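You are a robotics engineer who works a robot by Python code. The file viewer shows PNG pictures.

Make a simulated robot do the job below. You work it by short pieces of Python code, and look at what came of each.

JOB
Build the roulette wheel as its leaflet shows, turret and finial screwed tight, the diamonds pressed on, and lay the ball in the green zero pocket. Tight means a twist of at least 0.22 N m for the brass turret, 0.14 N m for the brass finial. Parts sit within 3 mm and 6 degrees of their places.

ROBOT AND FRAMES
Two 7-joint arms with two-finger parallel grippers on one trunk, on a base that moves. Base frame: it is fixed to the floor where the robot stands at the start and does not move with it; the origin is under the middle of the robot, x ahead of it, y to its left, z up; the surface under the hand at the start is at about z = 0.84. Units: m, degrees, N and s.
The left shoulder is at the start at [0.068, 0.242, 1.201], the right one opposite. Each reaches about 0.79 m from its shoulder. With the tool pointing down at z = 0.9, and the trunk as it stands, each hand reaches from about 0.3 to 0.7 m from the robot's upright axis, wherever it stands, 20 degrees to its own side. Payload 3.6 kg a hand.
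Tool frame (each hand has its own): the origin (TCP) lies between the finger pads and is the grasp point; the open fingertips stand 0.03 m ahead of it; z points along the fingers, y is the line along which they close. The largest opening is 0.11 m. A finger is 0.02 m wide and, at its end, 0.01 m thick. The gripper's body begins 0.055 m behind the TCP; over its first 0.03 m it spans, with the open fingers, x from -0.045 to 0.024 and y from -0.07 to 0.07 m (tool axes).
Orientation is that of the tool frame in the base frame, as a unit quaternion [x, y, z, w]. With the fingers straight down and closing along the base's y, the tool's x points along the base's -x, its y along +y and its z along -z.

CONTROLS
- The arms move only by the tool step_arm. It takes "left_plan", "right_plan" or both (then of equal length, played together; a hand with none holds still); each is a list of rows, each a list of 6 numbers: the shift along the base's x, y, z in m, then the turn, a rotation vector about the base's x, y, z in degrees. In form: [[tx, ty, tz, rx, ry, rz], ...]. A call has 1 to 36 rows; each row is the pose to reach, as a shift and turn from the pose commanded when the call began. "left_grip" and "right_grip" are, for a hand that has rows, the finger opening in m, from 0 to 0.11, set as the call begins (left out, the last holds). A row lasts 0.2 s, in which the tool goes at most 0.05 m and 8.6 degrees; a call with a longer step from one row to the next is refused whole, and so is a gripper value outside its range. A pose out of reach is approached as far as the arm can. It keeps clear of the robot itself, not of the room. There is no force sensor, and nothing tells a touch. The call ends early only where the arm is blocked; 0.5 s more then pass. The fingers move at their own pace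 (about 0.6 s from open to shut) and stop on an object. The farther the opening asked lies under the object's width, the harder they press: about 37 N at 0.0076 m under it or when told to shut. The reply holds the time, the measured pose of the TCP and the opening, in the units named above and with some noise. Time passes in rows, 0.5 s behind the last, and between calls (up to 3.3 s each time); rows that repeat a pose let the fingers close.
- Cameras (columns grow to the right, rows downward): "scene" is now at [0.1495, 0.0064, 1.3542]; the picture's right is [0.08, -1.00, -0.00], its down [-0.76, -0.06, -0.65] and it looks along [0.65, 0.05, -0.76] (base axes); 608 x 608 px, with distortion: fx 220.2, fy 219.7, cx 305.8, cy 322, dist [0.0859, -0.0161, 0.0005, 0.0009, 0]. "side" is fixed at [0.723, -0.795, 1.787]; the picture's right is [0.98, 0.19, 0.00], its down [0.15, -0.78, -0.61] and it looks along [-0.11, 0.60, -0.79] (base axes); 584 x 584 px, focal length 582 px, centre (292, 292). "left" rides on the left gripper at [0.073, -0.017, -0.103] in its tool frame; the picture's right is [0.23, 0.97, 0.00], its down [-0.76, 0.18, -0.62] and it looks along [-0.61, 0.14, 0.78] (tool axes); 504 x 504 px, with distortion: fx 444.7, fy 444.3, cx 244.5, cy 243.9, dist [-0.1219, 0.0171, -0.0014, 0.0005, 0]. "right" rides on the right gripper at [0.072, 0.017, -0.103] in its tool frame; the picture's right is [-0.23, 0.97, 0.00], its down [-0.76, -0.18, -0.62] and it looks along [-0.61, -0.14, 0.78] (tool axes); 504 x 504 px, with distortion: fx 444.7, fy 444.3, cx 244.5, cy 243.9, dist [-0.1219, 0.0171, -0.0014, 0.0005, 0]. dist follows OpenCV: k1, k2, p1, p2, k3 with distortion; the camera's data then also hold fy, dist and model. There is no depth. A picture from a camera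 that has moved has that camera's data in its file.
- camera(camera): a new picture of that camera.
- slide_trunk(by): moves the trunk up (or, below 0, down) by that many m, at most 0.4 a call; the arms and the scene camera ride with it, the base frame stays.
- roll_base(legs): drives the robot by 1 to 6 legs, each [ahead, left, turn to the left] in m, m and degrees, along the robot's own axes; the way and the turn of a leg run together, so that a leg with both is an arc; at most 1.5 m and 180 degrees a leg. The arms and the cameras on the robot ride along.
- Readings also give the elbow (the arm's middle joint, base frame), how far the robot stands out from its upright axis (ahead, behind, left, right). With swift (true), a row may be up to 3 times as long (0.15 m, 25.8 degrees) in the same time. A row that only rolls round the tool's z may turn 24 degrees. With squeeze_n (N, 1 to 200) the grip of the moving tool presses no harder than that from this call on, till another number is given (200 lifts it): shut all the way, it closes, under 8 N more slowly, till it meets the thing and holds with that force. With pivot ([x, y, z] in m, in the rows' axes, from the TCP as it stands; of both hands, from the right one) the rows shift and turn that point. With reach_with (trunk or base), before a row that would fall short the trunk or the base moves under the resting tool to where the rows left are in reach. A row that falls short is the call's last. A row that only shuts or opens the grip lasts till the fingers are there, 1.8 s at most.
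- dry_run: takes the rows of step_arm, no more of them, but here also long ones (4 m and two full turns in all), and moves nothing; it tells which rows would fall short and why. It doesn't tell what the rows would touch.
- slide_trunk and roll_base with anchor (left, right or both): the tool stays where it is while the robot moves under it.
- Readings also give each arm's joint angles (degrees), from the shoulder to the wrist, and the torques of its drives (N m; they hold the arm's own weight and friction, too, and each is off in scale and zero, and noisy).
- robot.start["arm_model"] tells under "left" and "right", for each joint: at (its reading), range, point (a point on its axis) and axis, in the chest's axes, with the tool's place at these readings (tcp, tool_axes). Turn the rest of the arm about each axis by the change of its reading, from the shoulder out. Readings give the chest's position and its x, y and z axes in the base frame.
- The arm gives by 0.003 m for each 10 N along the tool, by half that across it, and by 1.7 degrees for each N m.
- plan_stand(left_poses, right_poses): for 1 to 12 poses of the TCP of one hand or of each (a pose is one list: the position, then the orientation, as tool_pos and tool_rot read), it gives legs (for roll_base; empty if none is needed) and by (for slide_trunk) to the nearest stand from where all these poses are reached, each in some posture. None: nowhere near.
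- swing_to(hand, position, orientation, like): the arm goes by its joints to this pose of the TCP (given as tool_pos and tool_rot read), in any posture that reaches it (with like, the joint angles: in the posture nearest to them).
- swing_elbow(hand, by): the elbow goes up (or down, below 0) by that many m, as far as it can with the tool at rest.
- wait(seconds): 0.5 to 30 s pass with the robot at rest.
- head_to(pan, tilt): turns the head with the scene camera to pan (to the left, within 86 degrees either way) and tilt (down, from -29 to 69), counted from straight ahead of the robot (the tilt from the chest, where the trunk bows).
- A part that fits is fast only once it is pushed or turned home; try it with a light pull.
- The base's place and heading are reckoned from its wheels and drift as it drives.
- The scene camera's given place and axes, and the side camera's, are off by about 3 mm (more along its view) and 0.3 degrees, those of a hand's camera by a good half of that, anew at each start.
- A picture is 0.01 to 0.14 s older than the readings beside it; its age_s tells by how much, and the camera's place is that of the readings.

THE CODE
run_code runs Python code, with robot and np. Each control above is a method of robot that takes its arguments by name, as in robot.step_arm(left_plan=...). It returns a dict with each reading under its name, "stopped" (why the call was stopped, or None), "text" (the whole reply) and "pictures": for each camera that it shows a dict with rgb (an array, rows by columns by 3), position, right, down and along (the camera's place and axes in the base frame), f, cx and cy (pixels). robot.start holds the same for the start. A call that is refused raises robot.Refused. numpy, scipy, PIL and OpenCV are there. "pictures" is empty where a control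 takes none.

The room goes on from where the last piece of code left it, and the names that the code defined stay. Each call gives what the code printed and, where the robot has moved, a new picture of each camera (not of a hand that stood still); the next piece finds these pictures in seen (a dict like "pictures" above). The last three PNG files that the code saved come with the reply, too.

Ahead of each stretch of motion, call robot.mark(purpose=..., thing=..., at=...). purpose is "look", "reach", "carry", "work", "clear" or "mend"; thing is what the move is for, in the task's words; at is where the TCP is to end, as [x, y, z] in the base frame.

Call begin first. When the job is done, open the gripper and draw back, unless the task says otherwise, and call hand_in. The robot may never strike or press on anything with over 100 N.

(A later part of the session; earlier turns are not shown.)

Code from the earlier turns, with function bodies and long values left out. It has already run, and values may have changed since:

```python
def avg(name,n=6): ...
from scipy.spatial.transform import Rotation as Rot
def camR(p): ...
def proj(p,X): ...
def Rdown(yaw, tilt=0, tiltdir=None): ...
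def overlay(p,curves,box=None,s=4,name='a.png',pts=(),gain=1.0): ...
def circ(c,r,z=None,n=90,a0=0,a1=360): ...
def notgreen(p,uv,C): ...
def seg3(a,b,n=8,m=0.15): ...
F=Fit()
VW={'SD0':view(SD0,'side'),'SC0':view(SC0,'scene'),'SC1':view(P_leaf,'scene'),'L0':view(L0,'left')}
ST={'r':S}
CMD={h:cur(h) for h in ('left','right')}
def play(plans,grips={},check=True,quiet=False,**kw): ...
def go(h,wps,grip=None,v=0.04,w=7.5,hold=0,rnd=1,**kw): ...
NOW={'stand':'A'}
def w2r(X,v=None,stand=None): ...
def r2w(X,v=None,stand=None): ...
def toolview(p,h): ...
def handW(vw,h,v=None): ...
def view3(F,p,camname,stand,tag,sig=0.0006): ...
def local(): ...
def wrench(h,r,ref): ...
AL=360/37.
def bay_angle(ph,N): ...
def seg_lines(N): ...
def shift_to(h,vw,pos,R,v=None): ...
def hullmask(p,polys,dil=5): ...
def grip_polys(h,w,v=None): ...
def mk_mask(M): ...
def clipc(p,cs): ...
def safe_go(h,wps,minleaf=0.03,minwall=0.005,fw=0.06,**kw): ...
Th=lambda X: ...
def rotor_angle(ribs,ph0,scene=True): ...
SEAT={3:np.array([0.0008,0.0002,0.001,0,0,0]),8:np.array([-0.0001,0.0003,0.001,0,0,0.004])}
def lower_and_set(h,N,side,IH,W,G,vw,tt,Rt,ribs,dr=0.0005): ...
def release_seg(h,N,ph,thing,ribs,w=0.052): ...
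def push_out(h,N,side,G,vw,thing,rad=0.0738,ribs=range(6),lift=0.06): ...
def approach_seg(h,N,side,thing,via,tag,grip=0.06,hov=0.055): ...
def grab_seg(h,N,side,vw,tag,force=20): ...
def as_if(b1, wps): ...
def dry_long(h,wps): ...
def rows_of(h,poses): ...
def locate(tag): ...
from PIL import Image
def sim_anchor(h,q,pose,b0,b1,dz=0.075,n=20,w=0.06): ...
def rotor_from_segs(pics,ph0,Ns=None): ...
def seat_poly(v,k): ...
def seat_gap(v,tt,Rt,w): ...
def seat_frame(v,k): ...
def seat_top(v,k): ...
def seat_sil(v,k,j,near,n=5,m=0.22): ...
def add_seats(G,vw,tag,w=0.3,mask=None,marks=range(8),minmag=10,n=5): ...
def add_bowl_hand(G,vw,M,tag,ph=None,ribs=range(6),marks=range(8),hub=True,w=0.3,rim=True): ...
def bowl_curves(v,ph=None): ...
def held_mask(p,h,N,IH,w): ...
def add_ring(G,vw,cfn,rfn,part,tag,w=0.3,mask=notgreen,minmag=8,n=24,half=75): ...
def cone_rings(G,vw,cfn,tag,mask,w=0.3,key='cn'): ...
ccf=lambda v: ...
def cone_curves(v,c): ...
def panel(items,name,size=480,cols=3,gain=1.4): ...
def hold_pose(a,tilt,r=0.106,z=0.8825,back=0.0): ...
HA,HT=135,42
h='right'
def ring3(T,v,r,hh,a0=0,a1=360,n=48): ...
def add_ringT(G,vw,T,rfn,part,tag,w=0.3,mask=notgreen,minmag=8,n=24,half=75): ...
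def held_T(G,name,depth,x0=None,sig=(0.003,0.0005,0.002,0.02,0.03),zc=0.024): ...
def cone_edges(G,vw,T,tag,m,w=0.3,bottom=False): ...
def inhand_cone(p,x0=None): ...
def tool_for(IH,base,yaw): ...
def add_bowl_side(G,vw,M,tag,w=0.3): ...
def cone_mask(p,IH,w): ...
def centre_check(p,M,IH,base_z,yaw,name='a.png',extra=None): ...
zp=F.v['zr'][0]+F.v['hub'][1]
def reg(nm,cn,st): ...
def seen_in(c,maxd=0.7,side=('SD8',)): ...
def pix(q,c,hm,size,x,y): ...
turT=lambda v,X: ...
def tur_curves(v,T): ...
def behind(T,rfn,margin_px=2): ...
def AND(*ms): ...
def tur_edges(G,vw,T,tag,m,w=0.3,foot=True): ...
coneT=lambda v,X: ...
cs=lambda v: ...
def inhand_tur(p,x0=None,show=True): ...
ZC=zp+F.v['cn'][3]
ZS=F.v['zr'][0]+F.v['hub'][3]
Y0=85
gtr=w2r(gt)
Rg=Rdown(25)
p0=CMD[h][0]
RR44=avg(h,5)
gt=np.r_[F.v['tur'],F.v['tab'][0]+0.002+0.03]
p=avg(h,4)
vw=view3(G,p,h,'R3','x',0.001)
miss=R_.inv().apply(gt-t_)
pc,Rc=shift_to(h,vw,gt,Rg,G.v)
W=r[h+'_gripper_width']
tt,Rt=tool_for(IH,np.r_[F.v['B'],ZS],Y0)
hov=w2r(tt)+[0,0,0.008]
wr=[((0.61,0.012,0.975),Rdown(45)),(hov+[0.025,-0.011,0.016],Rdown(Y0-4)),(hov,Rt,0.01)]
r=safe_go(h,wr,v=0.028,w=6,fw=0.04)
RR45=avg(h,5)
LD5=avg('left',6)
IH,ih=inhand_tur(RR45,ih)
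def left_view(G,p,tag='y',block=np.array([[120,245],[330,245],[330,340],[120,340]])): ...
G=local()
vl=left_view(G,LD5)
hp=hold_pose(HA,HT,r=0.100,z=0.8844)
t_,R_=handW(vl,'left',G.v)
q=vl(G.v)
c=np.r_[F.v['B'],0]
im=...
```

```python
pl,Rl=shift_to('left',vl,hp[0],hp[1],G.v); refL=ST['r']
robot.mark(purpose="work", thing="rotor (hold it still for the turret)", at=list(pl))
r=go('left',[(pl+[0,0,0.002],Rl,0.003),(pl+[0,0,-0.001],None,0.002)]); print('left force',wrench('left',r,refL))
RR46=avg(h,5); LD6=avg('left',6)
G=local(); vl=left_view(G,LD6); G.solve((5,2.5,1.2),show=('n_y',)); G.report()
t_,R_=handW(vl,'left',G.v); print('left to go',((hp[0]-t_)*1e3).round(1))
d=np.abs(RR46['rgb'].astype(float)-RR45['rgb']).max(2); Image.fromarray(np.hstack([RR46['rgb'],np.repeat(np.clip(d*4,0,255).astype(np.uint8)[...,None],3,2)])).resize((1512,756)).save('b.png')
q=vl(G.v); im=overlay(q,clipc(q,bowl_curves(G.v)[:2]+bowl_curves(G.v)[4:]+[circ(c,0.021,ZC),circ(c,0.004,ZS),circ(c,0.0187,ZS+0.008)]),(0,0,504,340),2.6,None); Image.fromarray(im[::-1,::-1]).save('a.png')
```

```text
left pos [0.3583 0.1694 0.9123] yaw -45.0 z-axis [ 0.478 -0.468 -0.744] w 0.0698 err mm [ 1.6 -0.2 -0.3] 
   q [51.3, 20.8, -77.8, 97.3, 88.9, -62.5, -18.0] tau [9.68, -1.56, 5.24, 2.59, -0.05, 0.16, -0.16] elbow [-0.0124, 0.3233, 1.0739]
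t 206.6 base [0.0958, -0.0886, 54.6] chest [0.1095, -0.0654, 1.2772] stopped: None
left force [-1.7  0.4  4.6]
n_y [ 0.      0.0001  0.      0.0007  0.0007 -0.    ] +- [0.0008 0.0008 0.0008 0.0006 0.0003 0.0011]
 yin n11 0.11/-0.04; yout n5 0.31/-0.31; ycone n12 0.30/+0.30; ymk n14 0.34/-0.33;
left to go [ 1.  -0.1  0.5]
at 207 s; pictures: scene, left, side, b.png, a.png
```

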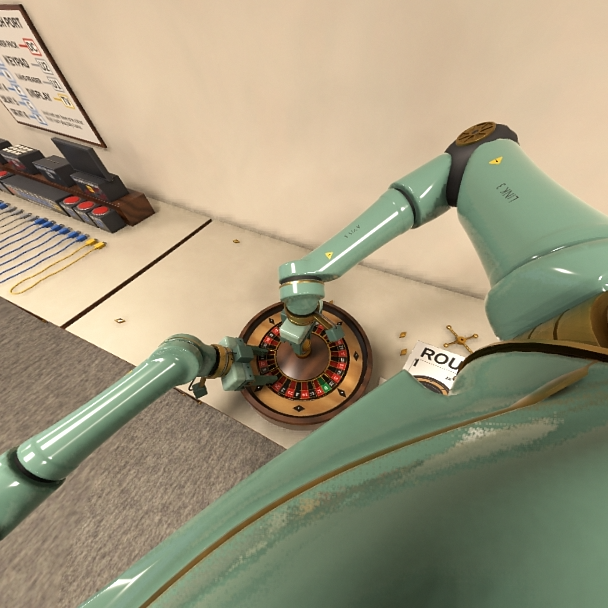

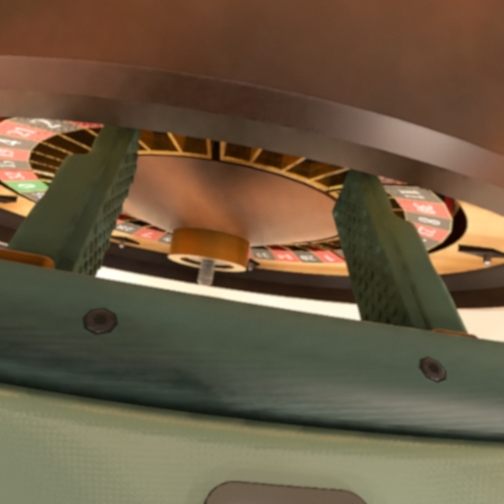

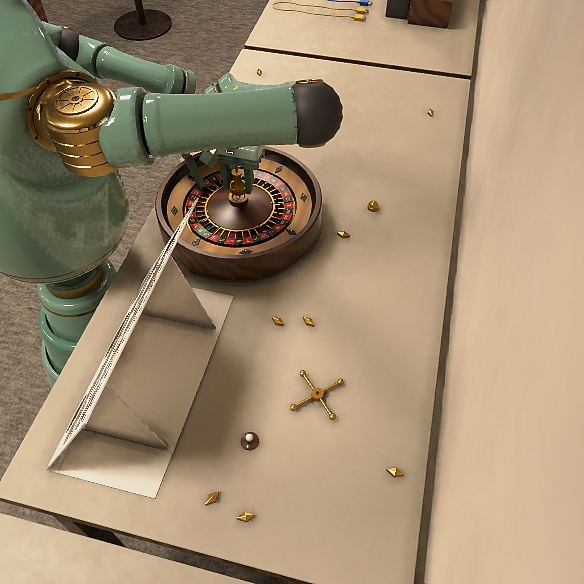

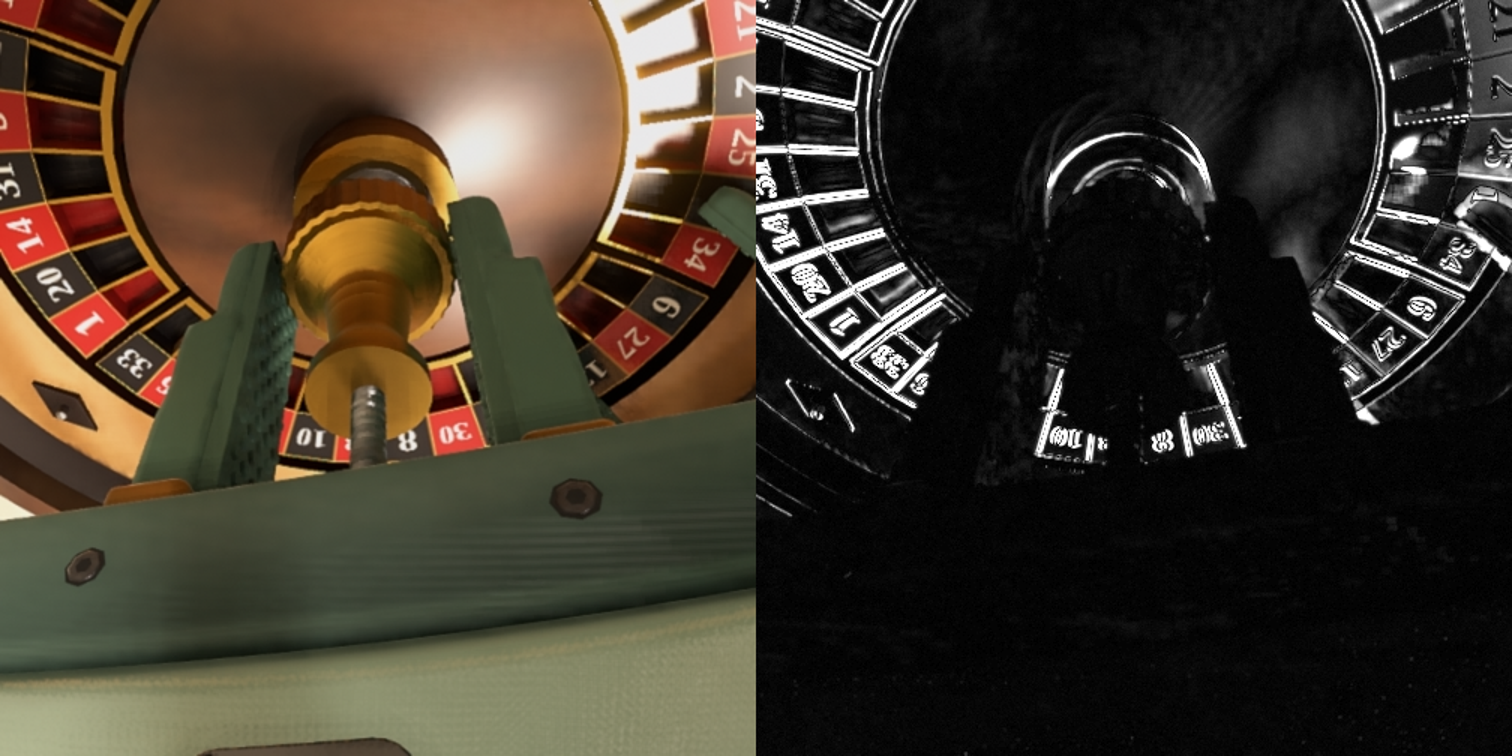

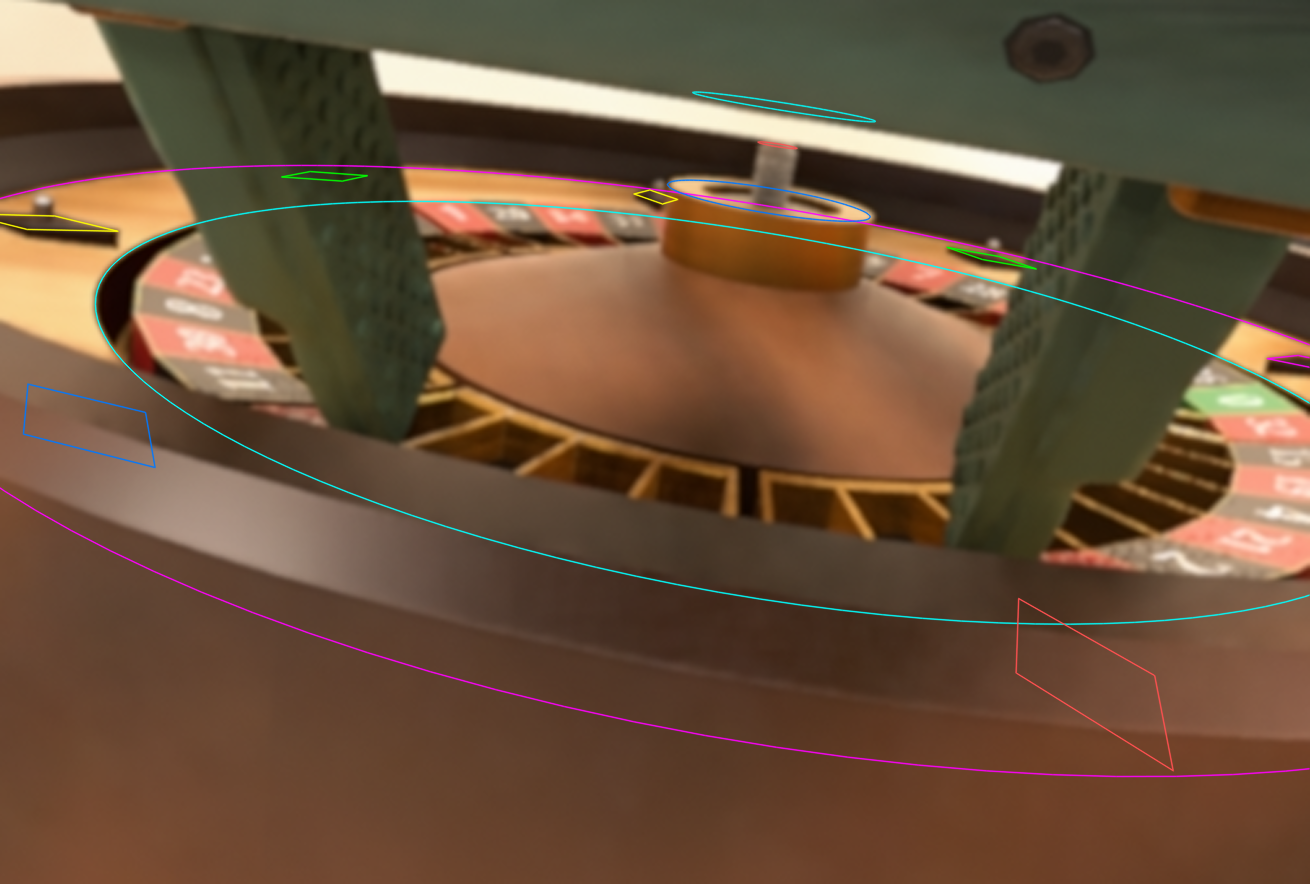

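```python
def rotT(v,X):
    """rotor frame (z=0 on the plate, axes as the world's) -> world"""
    s=v['rt']; return Rot.from_rotvec([s[3],s[4],0]).apply(X)+np.r_[v['B'],zp]+s[:3]
def seatR(N):
    def T(v,X):
        s=v['s%d'%N]; c=np.array([0.096*np.sinc(N*AL/360),0,0.0]); Y=Rot.from_rotvec(s[3:]).apply(X-c)+c+s[:3]
        return rotT(v,Rot.from_euler('z',bay_angle(v['phx'][0],N),degrees=True).apply(Y))
    return T
def add_wheel(G,vw,M,ph0,phsig=1.0,tag='w',kinds=('fr','bl')):
    if 'rt' not in G.free:
        G.par('rt',np.zeros(5),[0.0006,0.0006,0.0006,0.02,0.02]); G.par('phx',[ph0],[phsig])
        for n,s0 in SEAT.items(): G.par('s%d'%n,s0,[0.0005,0.0005,0.0004,0.003,0.003,0.005])
    q=vw(G.v); m=mk_mask(M) if not callable(M) else M
    for n in SEAT:
        T=seatR(n)
        for kind,fn in seg_lines(n):
            if kind not in kinds: continue
            f=lambda v,fn=fn,T=T:T(v,fn(v)); Y=(f(G.v)-q['position'])@camR(q).T
            lim=1.0 if q['rgb'].shape[0]==504 else 2.5
            ok=np.hypot(Y[:,0],Y[:,1])<lim*Y[:,2]; uv=proj(q,f(G.v)); ok&=((uv>3)&(uv<q['rgb'].shape[0]-4)).all(1)
            if ok.all() or (ok.sum()>2 and (np.hypot(Y[:,0],Y[:,1])<1.3*lim*Y[:,2]).all()): G.edge(vw,f,w=0.25,ch='ridge',minmag=14,mask=m,tag=tag+str(n))
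def cyl_sil(G,vw,T,r,h0,h1,tag,w=0.3,mask=None,minmag=6,n=5):
    E=T(G.v,np.r_[np.zeros((1,3)),np.eye(3)]); cp=(E[1:]-E[0])@(vw(G.v)['position']-E[0]); d=np.arctan2(cp[1],cp[0])
    for s in (-1,1):
        def fn(v,s=s):
            rr=r(v) if callable(r) else r; a=d+s*np.arccos(rr/np.hypot(*cp[:2])); return T(v,seg3([rr*np.cos(a),rr*np.sin(a),h0],[rr*np.cos(a),rr*np.sin(a),h1],n,0.0))
        G.edge(vw,fn,w=w,minmag=minmag,mask=mask,tag=tag)
def tur_mask(p,IH,w):
    tvv=toolview(p,'right')(F.v); T=lambda X:IH[0]+IH[1].apply(X)
    P=[np.r_[circ([0,0,0],0.0187,0,n=30),circ([0,0,0],0.0187,0.012,n=30)],np.r_[circ([0,0,0],0.009,0.02,n=20),circ([0,0,0],0.012,0.049,n=20)],np.r_[circ([0,0,0],0.003,0.049,n=10),circ([0,0,0],0.003,0.066,n=10)]]
    return hullmask(p,grip_polys('right',w)+[proj(tvv,T(X)) for X in P],3)
def left_fingers_mask(q,M):
    tl,Rl_=r2w(CMD['left'][0]),CMD['left'][1]; P=[proj(q,tl+Rl_.apply(np.array([[x,s*(0.035+y),z] for x in (-0.012,0.012) for y in (-0.002,0.018) for z in (0.033,-0.03)]))) for s in (-1,1)]
    P=[u for u in P if np.abs(u).max()<1500]
    return np.maximum(M,hullmask(q,P,3))
def wheel_fit(pr,pl_,M,ph0,stud=True):
    G=local(); vw=view3(G,pr,'right','R3','x',0.0015); M=left_fingers_mask(vw(G.v),M); m=mk_mask(M)
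    add_bowl_hand(G,vw,M,'b',None,hub=False); add_wheel(G,vw,M,ph0)
    G.par('co',[0,0],[0.0005,0.0005]); cT=lambda v,X:rotT(v,X+np.r_[v['co'],0])
    add_ringT(G,vw,cT,lambda v:(v['cn'][2],v['cn'][3]),'all','col',0.3,m,n=20); add_ringT(G,vw,cT,lambda v:(v['cn'][4],v['cn'][3]),'all','colh',0.3,m,n=16)
    vl=None
    if pl_ is not None:
        vl=left_view(G,pl_); cyl_sil(G,vl,cT,lambda v:v['cn'][2],0.030,0.039,'lcol',mask=notgreen)
        if stud: G.par('sr',[0.004],[0.0005]); cyl_sil(G,vl,rotT,lambda v:v['sr'][0],0.046,0.052,'lstud')
    G.solve((6,3,1.5,1.2),show=('rt','phx','co','sr')); G.report(); return G,vw,vl
G,vw,vl=wheel_fit(RR46,LD6,tur_mask(RR46,IH,W),-111.5)
v=G.v; stud=rotT(v,np.array([[0,0,0.054]]))[0]; t_,R_=handW(vw,h,v); foot=t_+R_.apply(IH[0]); print('foot - stud mm',((foot-stud)*1e3).round(2),'rotor lean',np.degrees(v['rt'][3:]).round(2),'axis',np.degrees((R_*IH[1]).apply([0,0,1])[:2]).round(2))
cs=[ring3(rotT,v,0.021,0.0414),ring3(rotT,v,0.0145,0.0414),ring3(rotT,v,0.004,0.054),ring3(rotT,v,0.0716,0.0107,n=90)]
panel([(vw(v),cs,stud,0.04),(vl(v),cs,stud,0.04)],'m.png',size=660,cols=2)
```

```text
rt [ 0.     -0.      0.     -0.0116 -0.0135] +- [0.0004 0.0004 0.0006 0.009  0.0095]
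phx [-110.8447] +- [0.2461]
co [-0.0001 -0.    ] +- [0.0004 0.0003]
sr [0.004] +- [0.0002]
 bin n34 0.11/+0.11; bout n8 0.39/-0.39; bmk n19 0.25/+0.16; w8 n12 0.04/-0.01; w4 n9 0.11/-0.11; w6 n36 0.13/+0.00; w9 n11 0.08/+0.06; col n17 0.11/-0.08; colh n10 0.10/+0.05; yin n12 0.08/-0.00; yout n5 0.26/-0.26; ycone n14 0.21/+0.21; ymk n13 0.32/-0.32; lcol n7 0.37/+0.05; lstud n10 0.07/-0.03;
foot - stud mm [ 2.04 -0.1   6.35] rotor lean [-0.66 -0.77] axis [0.06 0.15]
at 207 s; pictures: m.png
```

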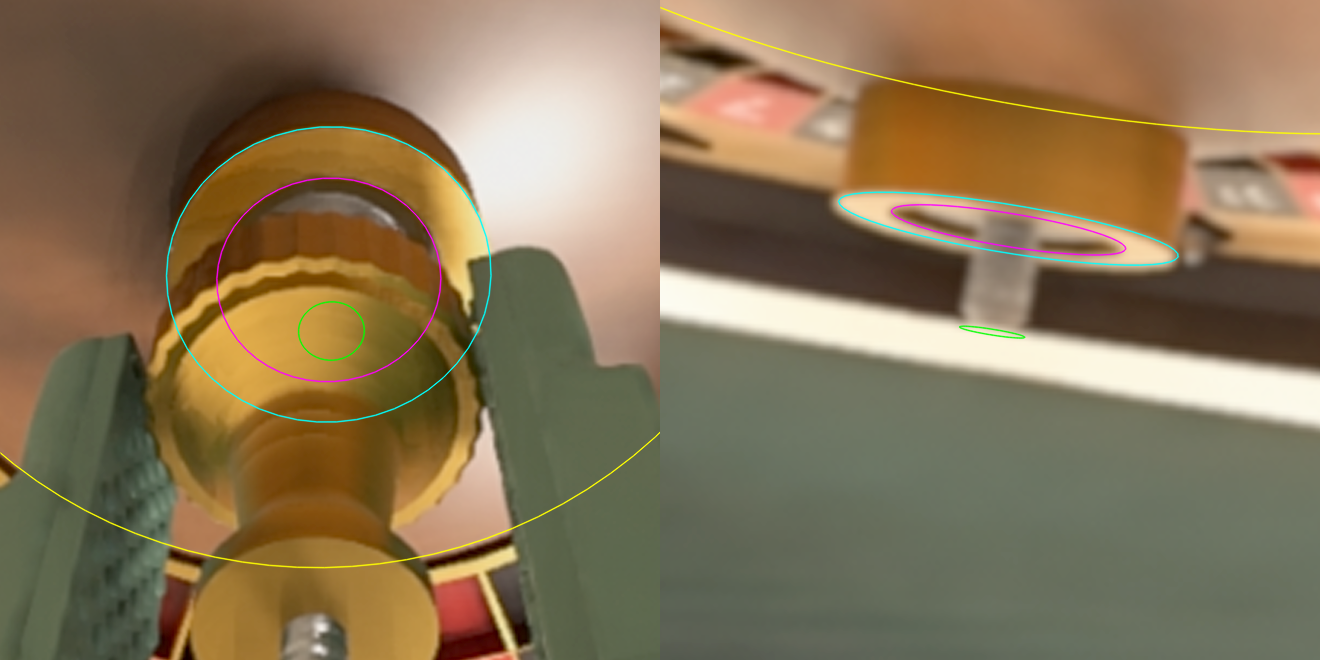

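```python
def on_axis(v,IH,hgt,yaw):
    """tool pose with the held part on the rotor's axis, its base hgt over the plate"""
    Rl_=Rot.from_rotvec([v['rt'][3],v['rt'][4],0]); Rt=Rl_*Rot.from_euler('z',yaw,degrees=True)*IH[1].inv(); base=rotT(v,np.array([[0,0,hgt]]))[0]
    return base-Rt.apply(IH[0]),Rt
def axis_off(G,vw,IH):
    v=G.v; t_,R_=handW(vw,'right',v); Rl_=Rot.from_rotvec([v['rt'][3],v['rt'][4],0]); o=rotT(v,np.zeros((1,3)))[0]
    f=Rl_.inv().apply(t_+R_.apply(IH[0])-o); ax=(Rl_.inv()*R_*IH[1]).apply([0,0,1]); print('foot on rotor axis mm',(f*1e3).round(2),'lean to it',np.degrees(ax[:2]).round(2)); return f
robot.mark(purpose="carry", thing="turret", at=list(w2r(on_axis(v,IH,0.053,Y0)[0])))
pc,Rc=shift_to(h,vw,*on_axis(v,IH,0.055,Y0),v)
r=go(h,[(pc+[0,0,0.003],Rc,0.002),(pc,None,0.002)]); ref=r
RR47=avg(h,5); LD7=avg('left',6)
G,vw,vl=wheel_fit(RR47,LD7,tur_mask(RR47,IH,W),-110.85); f=axis_off(G,vw,IH); v=G.v
t_,R_=handW(vw,h,v); Tt=lambda v,X:t_+R_.apply(IH[0]+IH[1].apply(X))
cs=[ring3(rotT,v,0.021,0.0414),ring3(rotT,v,0.004,0.053),ring3(Tt,v,0.0187,0)]
panel([(vw(v),cs,stud,0.04),(vl(v),cs,stud,0.04)],'m.png',size=660,cols=2)
```

```text
right pos [0.4358 0.09   0.9581] yaw 85.1 z-axis [ 0.014 -0.003 -1.   ] w 0.0374 err mm [-0.3 -0.6 -0.3] 
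   q [98.2, 41.3, -121.5, 125.4, -127.8, 77.6, -145.2] tau [12.02, 0.61, 6.76, 1.39, -0.1, -0.17, 0.02] elbow [0.6151, -0.0884, 1.2793]
t 207.9 base [0.0958, -0.0886, 54.6] chest [0.1095, -0.0654, 1.2772] stopped: None
rt [-0.0001 -0.0001  0.     -0.0116 -0.0128] +- [0.0004 0.0004 0.0006 0.0087 0.0095]
phx [-110.8637] +- [0.2439]
co [-0.0002 -0.0001] +- [0.0004 0.0003]
sr [0.004] +- [0.0002]
 bin n33 0.10/+0.10; bout n6 0.34/-0.34; bmk n19 0.20/+0.13; w8 n13 0.13/-0.04; w4 n7 0.10/-0.10; w6 n33 0.13/-0.00; w9 n10 0.11/+0.11; w7 n2 0.15/-0.15; col n14 0.13/+0.01; yin n12 0.10/-0.02; yout n5 0.30/-0.30; ycone n14 0.20/+0.20; ymk n13 0.35/-0.32; lcol n8 0.35/+0.15; lstud n10 0.04/-0.01;
foot on rotor axis mm [-0.59 -0.89 55.11] lean to it [ 0.06 -0.18]
at 208 s; pictures: scene, right, side, m.png
```

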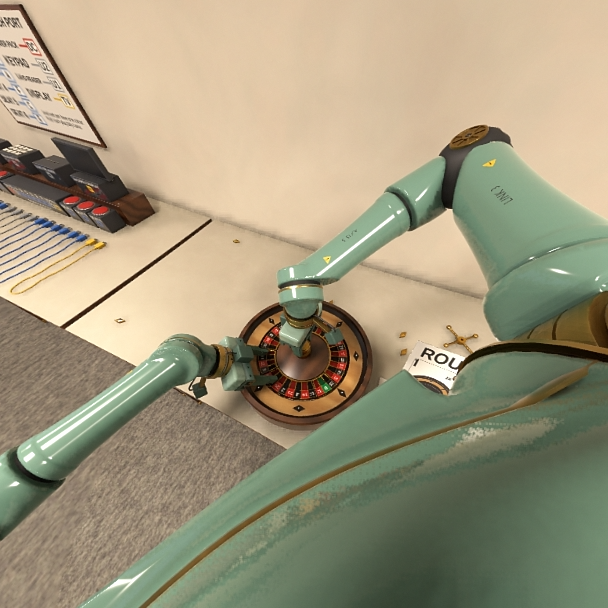

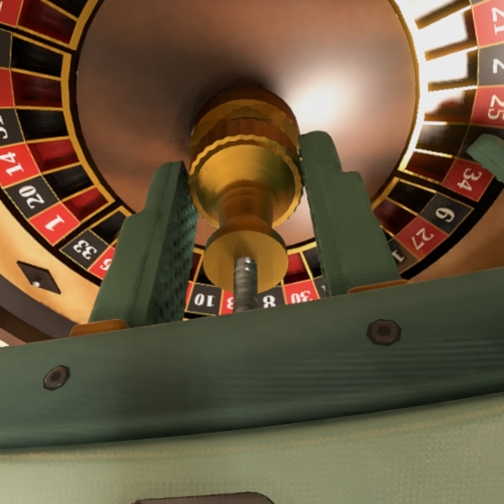

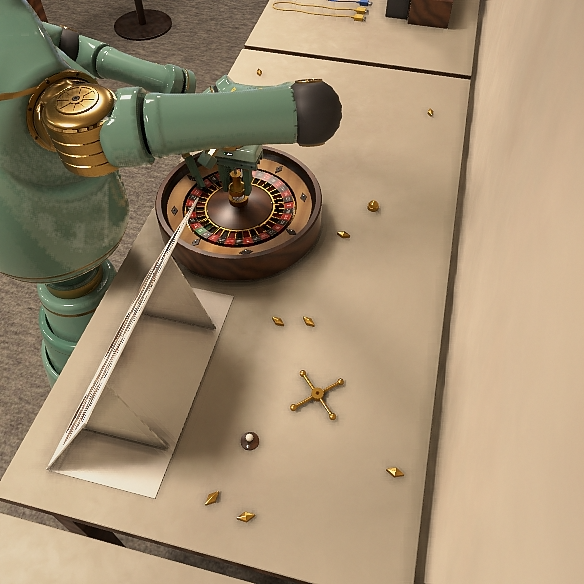

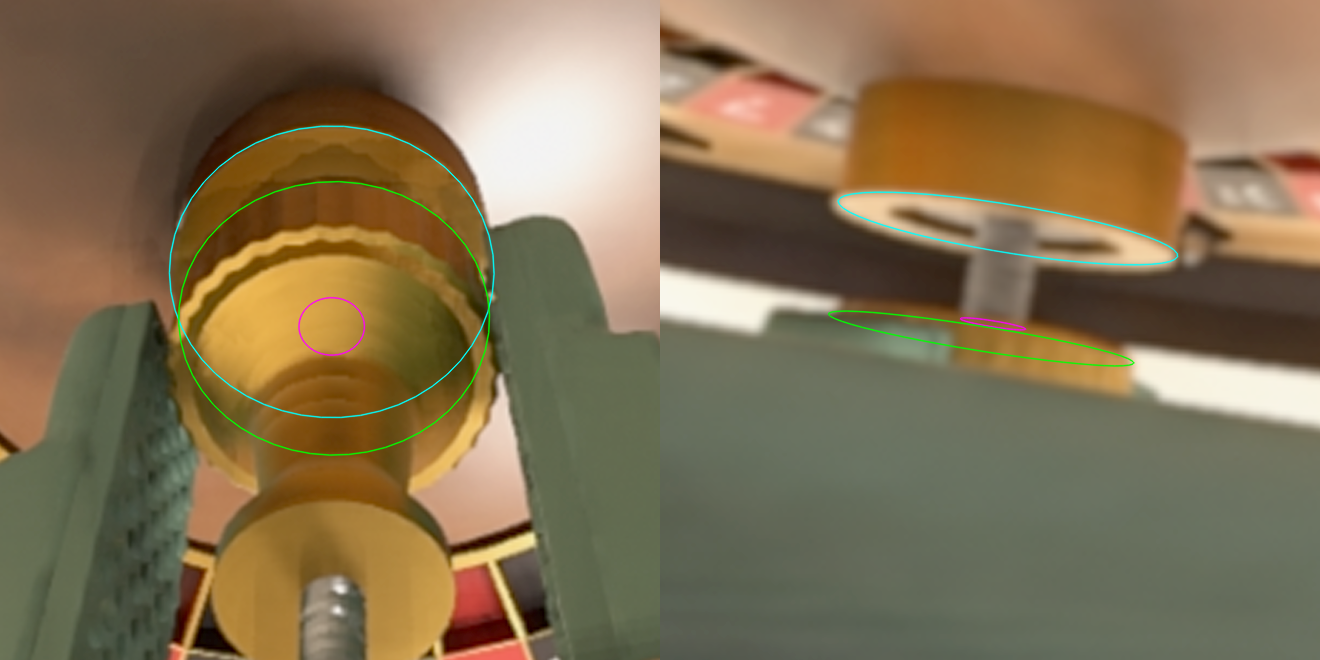

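```python
def partT(v,X):
    s=v['tp']; return rotT(v,Rot.from_rotvec([s[3],s[4],0]).apply(X)+s[:3])
def notgreen2(p,uv,C):
    return notgreen(p,uv,C)
def tur_fit(pr,pl_,IH,w,ph0,name='m.png',stud=True,hguess=None):
    G,vw,vl=wheel_fit(pr,pl_,tur_mask(pr,IH,w),ph0,stud); v=G.v
    f=axis_off(G,vw,IH); G.par('tp',np.r_[f[:2],f[2] if hguess is None else hguess,0,0],[0.003,0.003,0.003,0.02,0.02])
    tur_edges(G,vw,partT,'t',mk_mask(hullmask(pr,grip_polys('right',w),2)))
    add_ringT(G,vl,partT,lambda v:(v['tr'][0],0),'near','lfoot',0.3,None,n=14,minmag=6,half=70)
    G.solve((4,2,1.2),show=('rt','phx')); G.report('l'); G.report('t'); v=G.v
    print('part on rotor axis mm',(v['tp'][:3]*1e3).round(2),'+-',(G.sd['tp'][:3]*1e3).round(2),'lean',np.degrees(v['tp'][3:]).round(2))
    cs=[ring3(rotT,v,0.021,0.0414),ring3(rotT,v,0.004,0.053),ring3(partT,v,0.0187,0),ring3(partT,v,0.0187,0.0115),ring3(partT,v,0.011,0.049)]; c=rotT(v,np.array([[0,0,0.054]]))[0]
    if name: panel([(vw(v),cs,c,0.04),(vl(v),cs,c,0.04)],name,size=660,cols=2)
    return G,vw,vl
G,vw,vl=tur_fit(RR47,LD7,IH,W,-110.85,hguess=0.054)
```

```text
rt [-0.0001 -0.0001  0.     -0.0116 -0.0128] +- [0.0004 0.0004 0.0006 0.0087 0.0095]
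phx [-110.8637] +- [0.2439]
co [-0.0002 -0.0001] +- [0.0004 0.0003]
sr [0.004] +- [0.0002]
 bin n33 0.10/+0.10; bout n6 0.34/-0.34; bmk n19 0.20/+0.13; w8 n13 0.13/-0.04; w4 n7 0.10/-0.10; w6 n33 0.13/-0.00; w9 n10 0.11/+0.11; w7 n2 0.15/-0.15; col n14 0.13/+0.01; yin n12 0.10/-0.02; yout n5 0.30/-0.30; ycone n14 0.20/+0.20; ymk n13 0.35/-0.32; lcol n8 0.35/+0.15; lstud n10 0.04/-0.01;
foot on rotor axis mm [-0.59 -0.89 55.11] lean to it [ 0.06 -0.18]
rt [-0.0001 -0.      0.     -0.0108 -0.0125] +- [0.0004 0.0004 0.0006 0.0081 0.0087]
phx [-110.8514] +- [0.2368]
 lcol n8 0.41/+0.23; lstud n10 0.05/+0.02; lfoot n12 0.31/+0.24;
 tb n7 0.16/+0.15; tf n6 0.45/+0.26; tl n17 0.26/+0.26;
part on rotor axis mm [-0.5  -0.3  54.11] +- [0.58 0.55 0.64] lean [-0.01  0.13]
at 208 s; pictures: m.png
```

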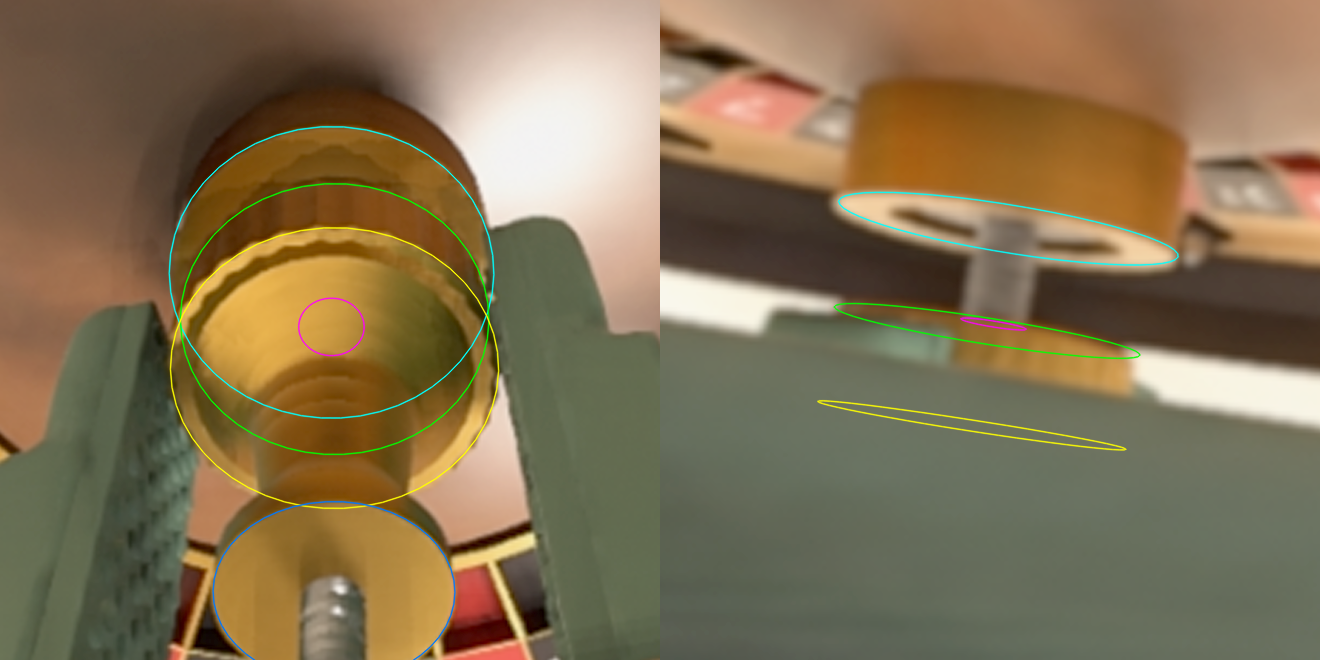

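```python
p0,Rc=CMD[h]; AX=Rot.from_rotvec([G.v['rt'][3],G.v['rt'][4],0]).apply([0,0,1]); print(AX)
pc=p0+[0.0006,0.0004,0]
r=play({h:[(pc-AX*d,Rc) for d in (0.0003,0.0015,0.003)]}); print('force',wrench(h,r,ref))
RR48=avg(h,5); LD8=avg('left',6); G,vw,vl=tur_fit(RR48,LD8,IH,W,-110.85,stud=False,hguess=0.0513)
```

```text
[-0.0125  0.0108  0.9999]
right pos [0.4372 0.0915 0.9566] yaw 85.1 z-axis [ 0.014 -0.003 -1.   ] w 0.0374 err mm [0.4 0.6 1.2] 
   q [97.9, 41.2, -121.5, 125.0, -127.8, 77.3, -145.3] tau [12.77, 0.27, 6.78, 1.1, -0.01, 0.0, -0.05] elbow [0.6157, -0.0912, 1.2762]
t 208.9 base [0.0958, -0.0886, 54.6] chest [0.1096, -0.0654, 1.2772] stopped: None
force [-0.7  0.7 -1.7]
rt [-0.0001 -0.0001  0.     -0.011  -0.0127] +- [0.0004 0.0004 0.0006 0.0099 0.0108]
phx [-110.8359] +- [0.2645]
co [-0.0002 -0.    ] +- [0.0004 0.0004]
 bin n32 0.15/+0.15; bout n7 0.36/-0.36; bmk n20 0.18/+0.05; w8 n13 0.09/-0.04; w4 n8 0.12/-0.12; w6 n33 0.13/-0.01; w9 n8 0.15/+0.13; col n11 0.05/-0.03; yin n12 0.10/-0.01; yout n5 0.31/-0.31; ycone n14 0.24/+0.24; ymk n13 0.36/-0.32; lcol n8 0.36/+0.13;
foot on rotor axis mm [ 0.21  0.15 52.74] lean to it [ 0.09 -0.22]
rt [-0.0001 -0.      0.0001 -0.0105 -0.0122] +- [0.0004 0.0004 0.0006 0.009  0.0096]
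phx [-110.8231] +- [0.2531]
 lcol n8 0.35/+0.27; lfoot n9 0.47/+0.10;
 tb n5 0.11/+0.04; tf n4 0.18/+0.08; tl n17 0.20/+0.20;
part on rotor axis mm [ 0.26  0.42 52.24] +- [0.64 0.64 0.65] lean [0.09 0.08]
at 209 s; pictures: scene, side, m.png
```

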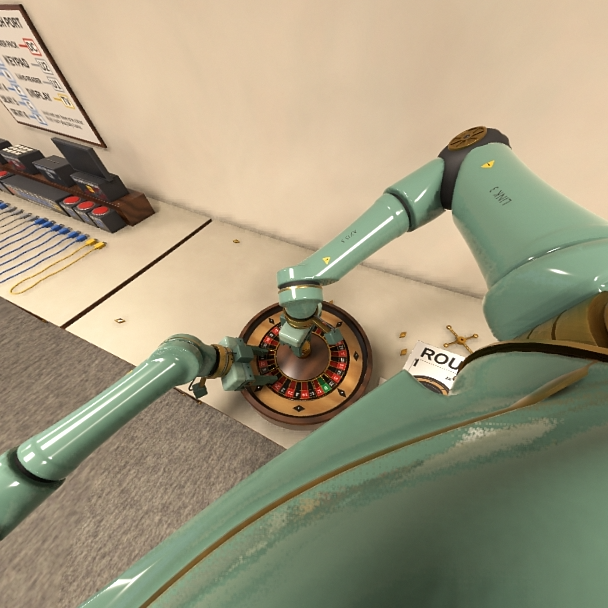

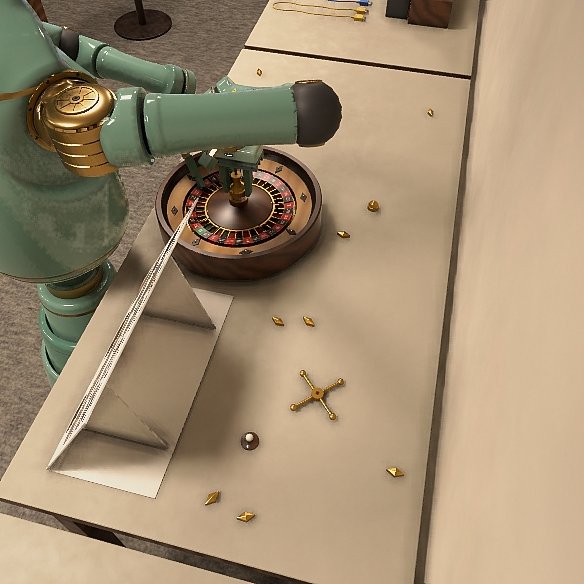

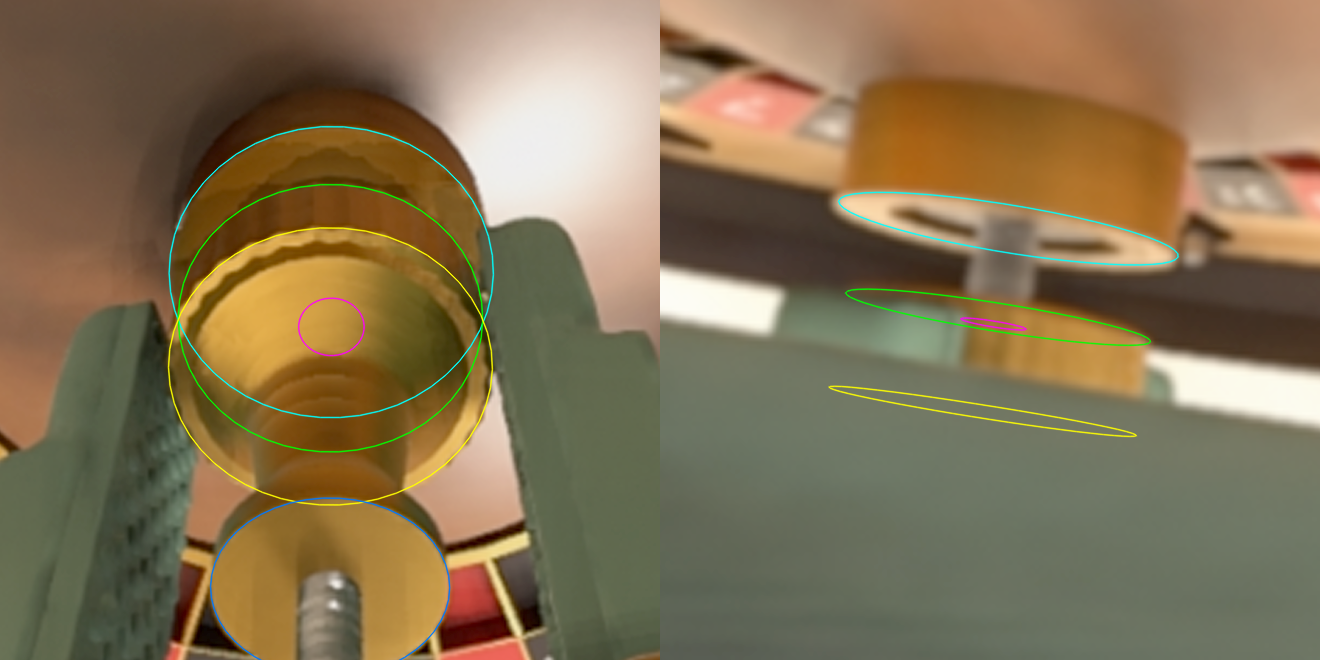

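```python
p0,Rc=CMD[h]
r=play({h:[(p0-AX*d,Rc) for d in (0.0015,0.003)]}); print('force',wrench(h,r,ref))
RR49=avg(h,5); LD9=avg('left',6); G,vw,vl=tur_fit(RR49,LD9,IH,W,-110.85,stud=False,hguess=0.049)
```

```text
right pos [0.4364 0.0901 0.9532] yaw 85.1 z-axis [ 0.014 -0.003 -1.   ] w 0.0374 err mm [-0.4 -0.8  0.8] 
   q [97.5, 41.1, -121.8, 124.7, -128.2, 77.0, -145.1] tau [11.94, 1.17, 6.54, 1.49, -0.16, -0.16, 0.01] elbow [0.6192, -0.0933, 1.2737]
t 209.6 base [0.0958, -0.0886, 54.6] chest [0.1096, -0.0655, 1.2772] stopped: None
force [-0.4  0.1  0.4]
rt [-0.     -0.0002 -0.     -0.01   -0.0118] +- [0.0004 0.0004 0.0006 0.0097 0.0109]
phx [-110.7638] +- [0.2552]
co [-0.0002 -0.    ] +- [0.0004 0.0004]
 bin n31 0.14/+0.14; bout n7 0.35/-0.35; bmk n20 0.20/+0.06; w8 n14 0.07/+0.00; w4 n8 0.19/-0.19; w6 n33 0.12/-0.01; w9 n8 0.16/+0.16; w7 n3 0.08/-0.08; col n10 0.14/-0.04; yin n12 0.08/-0.03; yout n5 0.27/-0.27; ycone n14 0.24/+0.24; ymk n13 0.33/-0.32; lcol n9 0.40/+0.26;
foot on rotor axis mm [ 0.4  -0.42 49.29] lean to it [ 0.06 -0.18]
rt [-0.     -0.0001  0.     -0.01   -0.0111] +- [0.0004 0.0004 0.0006 0.0087 0.0096]
phx [-110.7572] +- [0.2421]
 lcol n8 0.36/+0.25; lfoot n8 0.32/+0.25;
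 tb n5 0.07/+0.01; tf n6 0.37/-0.01; tl n18 0.25/+0.25;
part on rotor axis mm [ 0.42 -0.12 48.79] +- [0.58 0.61 0.64] lean [0.1  0.11]
at 210 s; pictures: scene, right, side, m.png
```

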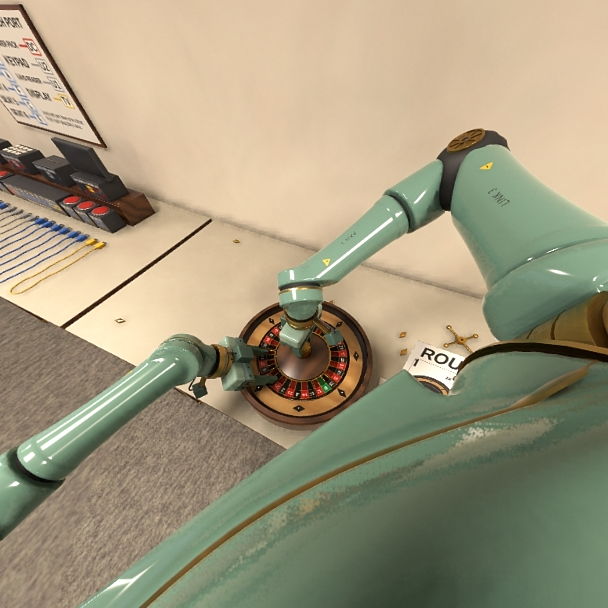

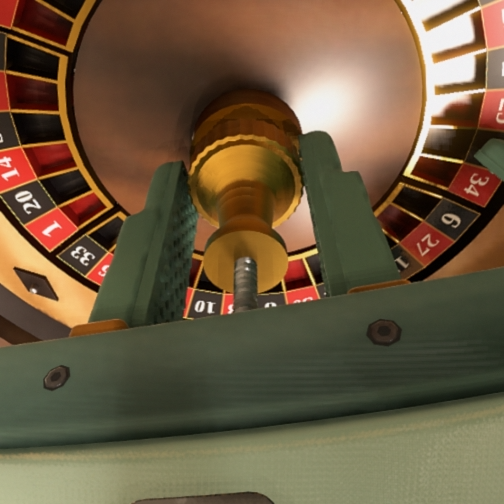

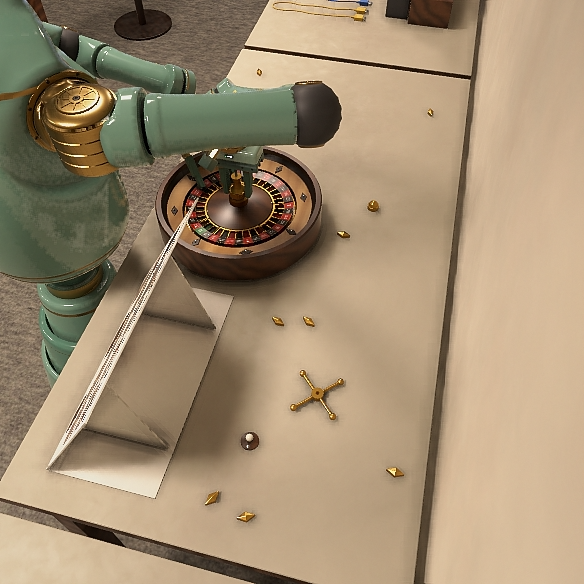

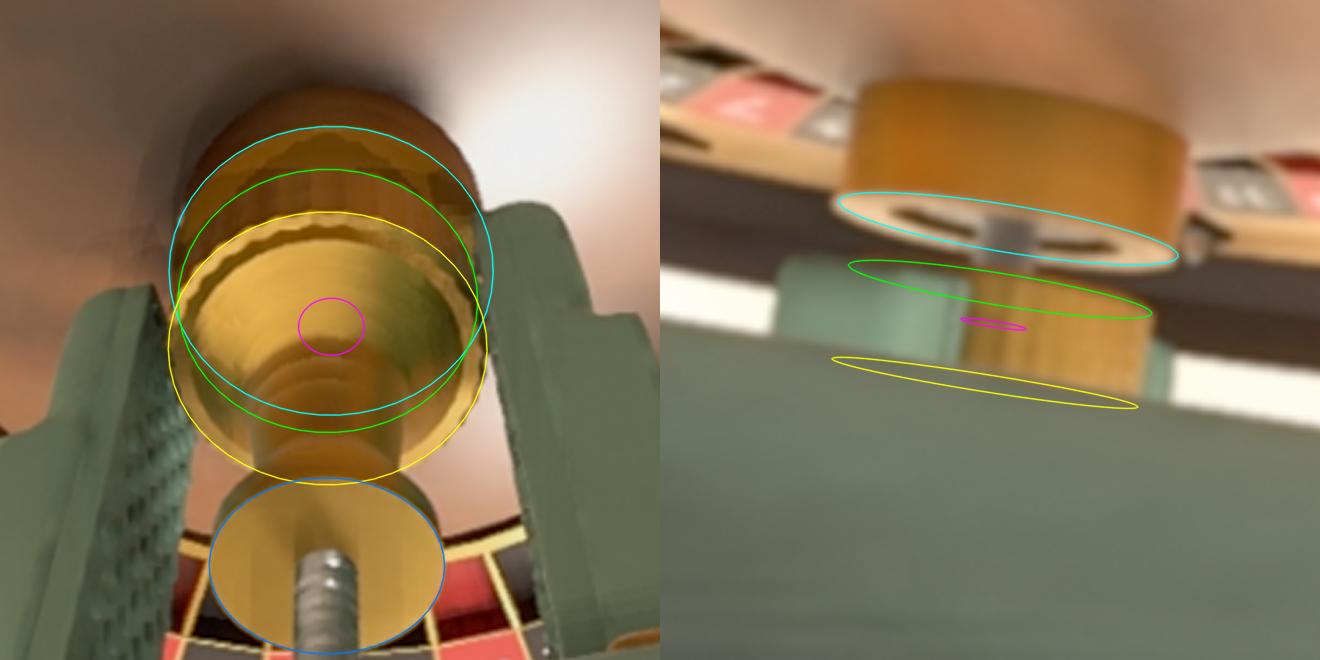

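```python
p0,Rc=CMD[h]
r=play({h:[(p0-AX*d,Rc) for d in (0.0015,0.003)]}); f=wrench(h,r,ref); print('force',f)
if f[2]<2:
    p0,Rc=CMD[h]; r=play({h:[(p0-AX*d,Rc) for d in (0.0012,0.0024)]}); f=wrench(h,r,ref); print('force',f)
RR50=avg(h,5); LD10=avg('left',6); IHb,ihb=inhand_tur(RR50,ih); G,vw,vl=tur_fit(RR50,LD10,IHb,W,-110.8,stud=False)
```

```text
right pos [0.4362 0.0911 0.9511] yaw 85.1 z-axis [ 0.015 -0.005 -1.   ] w 0.0374 err mm [-0.6  0.2  1.7] 
   q [97.3, 40.9, -121.8, 124.6, -128.5, 77.0, -144.9] tau [10.97, -0.49, 6.94, 1.28, -0.03, -0.63, -0.05] elbow [0.6134, -0.0898, 1.2731]
t 210.1 base [0.0958, -0.0886, 54.5] chest [0.1097, -0.0655, 1.2772] stopped: None
force [ 2.5 -1.9  3.3]
in hand mm [ 0.07 -0.04 -0.65] deg [-0.05  0.18] sd [0.47 0.21 0.66] [0.38 0.42]
 ihb n5 0.11/+0.06; ihf n5 0.31/+0.12; ihl n19 0.08/-0.00;
rt [-0.0001 -0.      0.0001 -0.0128 -0.0118] +- [0.0004 0.0004 0.0006 0.0095 0.0107]
phx [-110.935] +- [0.2548]
co [-0.0002  0.    ] +- [0.0004 0.0004]
 bin n30 0.13/+0.13; bout n5 0.49/-0.49; bmk n20 0.23/+0.03; w8 n14 0.06/-0.00; w4 n8 0.09/-0.09; w6 n33 0.11/-0.01; w9 n7 0.20/+0.18; w7 n2 0.13/-0.13; col n12 0.18/-0.11; yin n12 0.14/+0.04; yout n5 0.28/-0.28; ycone n14 0.34/+0.14; ymk n11 0.32/-0.21; lcol n6 0.58/+0.33;
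foot on rotor axis mm [ 0.25 -0.03 48.02] lean to it [-0.02 -0.29]
rt [-0.0001  0.      0.0001 -0.0129 -0.0116] +- [0.0004 0.0004 0.0006 0.0086 0.0095]
phx [-110.9328] +- [0.2404]
 lcol n5 0.51/+0.51; lfoot n7 0.33/+0.16;
 tb n5 0.11/+0.07; tf n7 0.43/-0.02; tl n18 0.27/+0.27;
part on rotor axis mm [ 0.29  0.22 47.36] +- [0.54 0.57 0.64] lean [0.05 0.07]
at 210 s; pictures: scene, side, m.png
```

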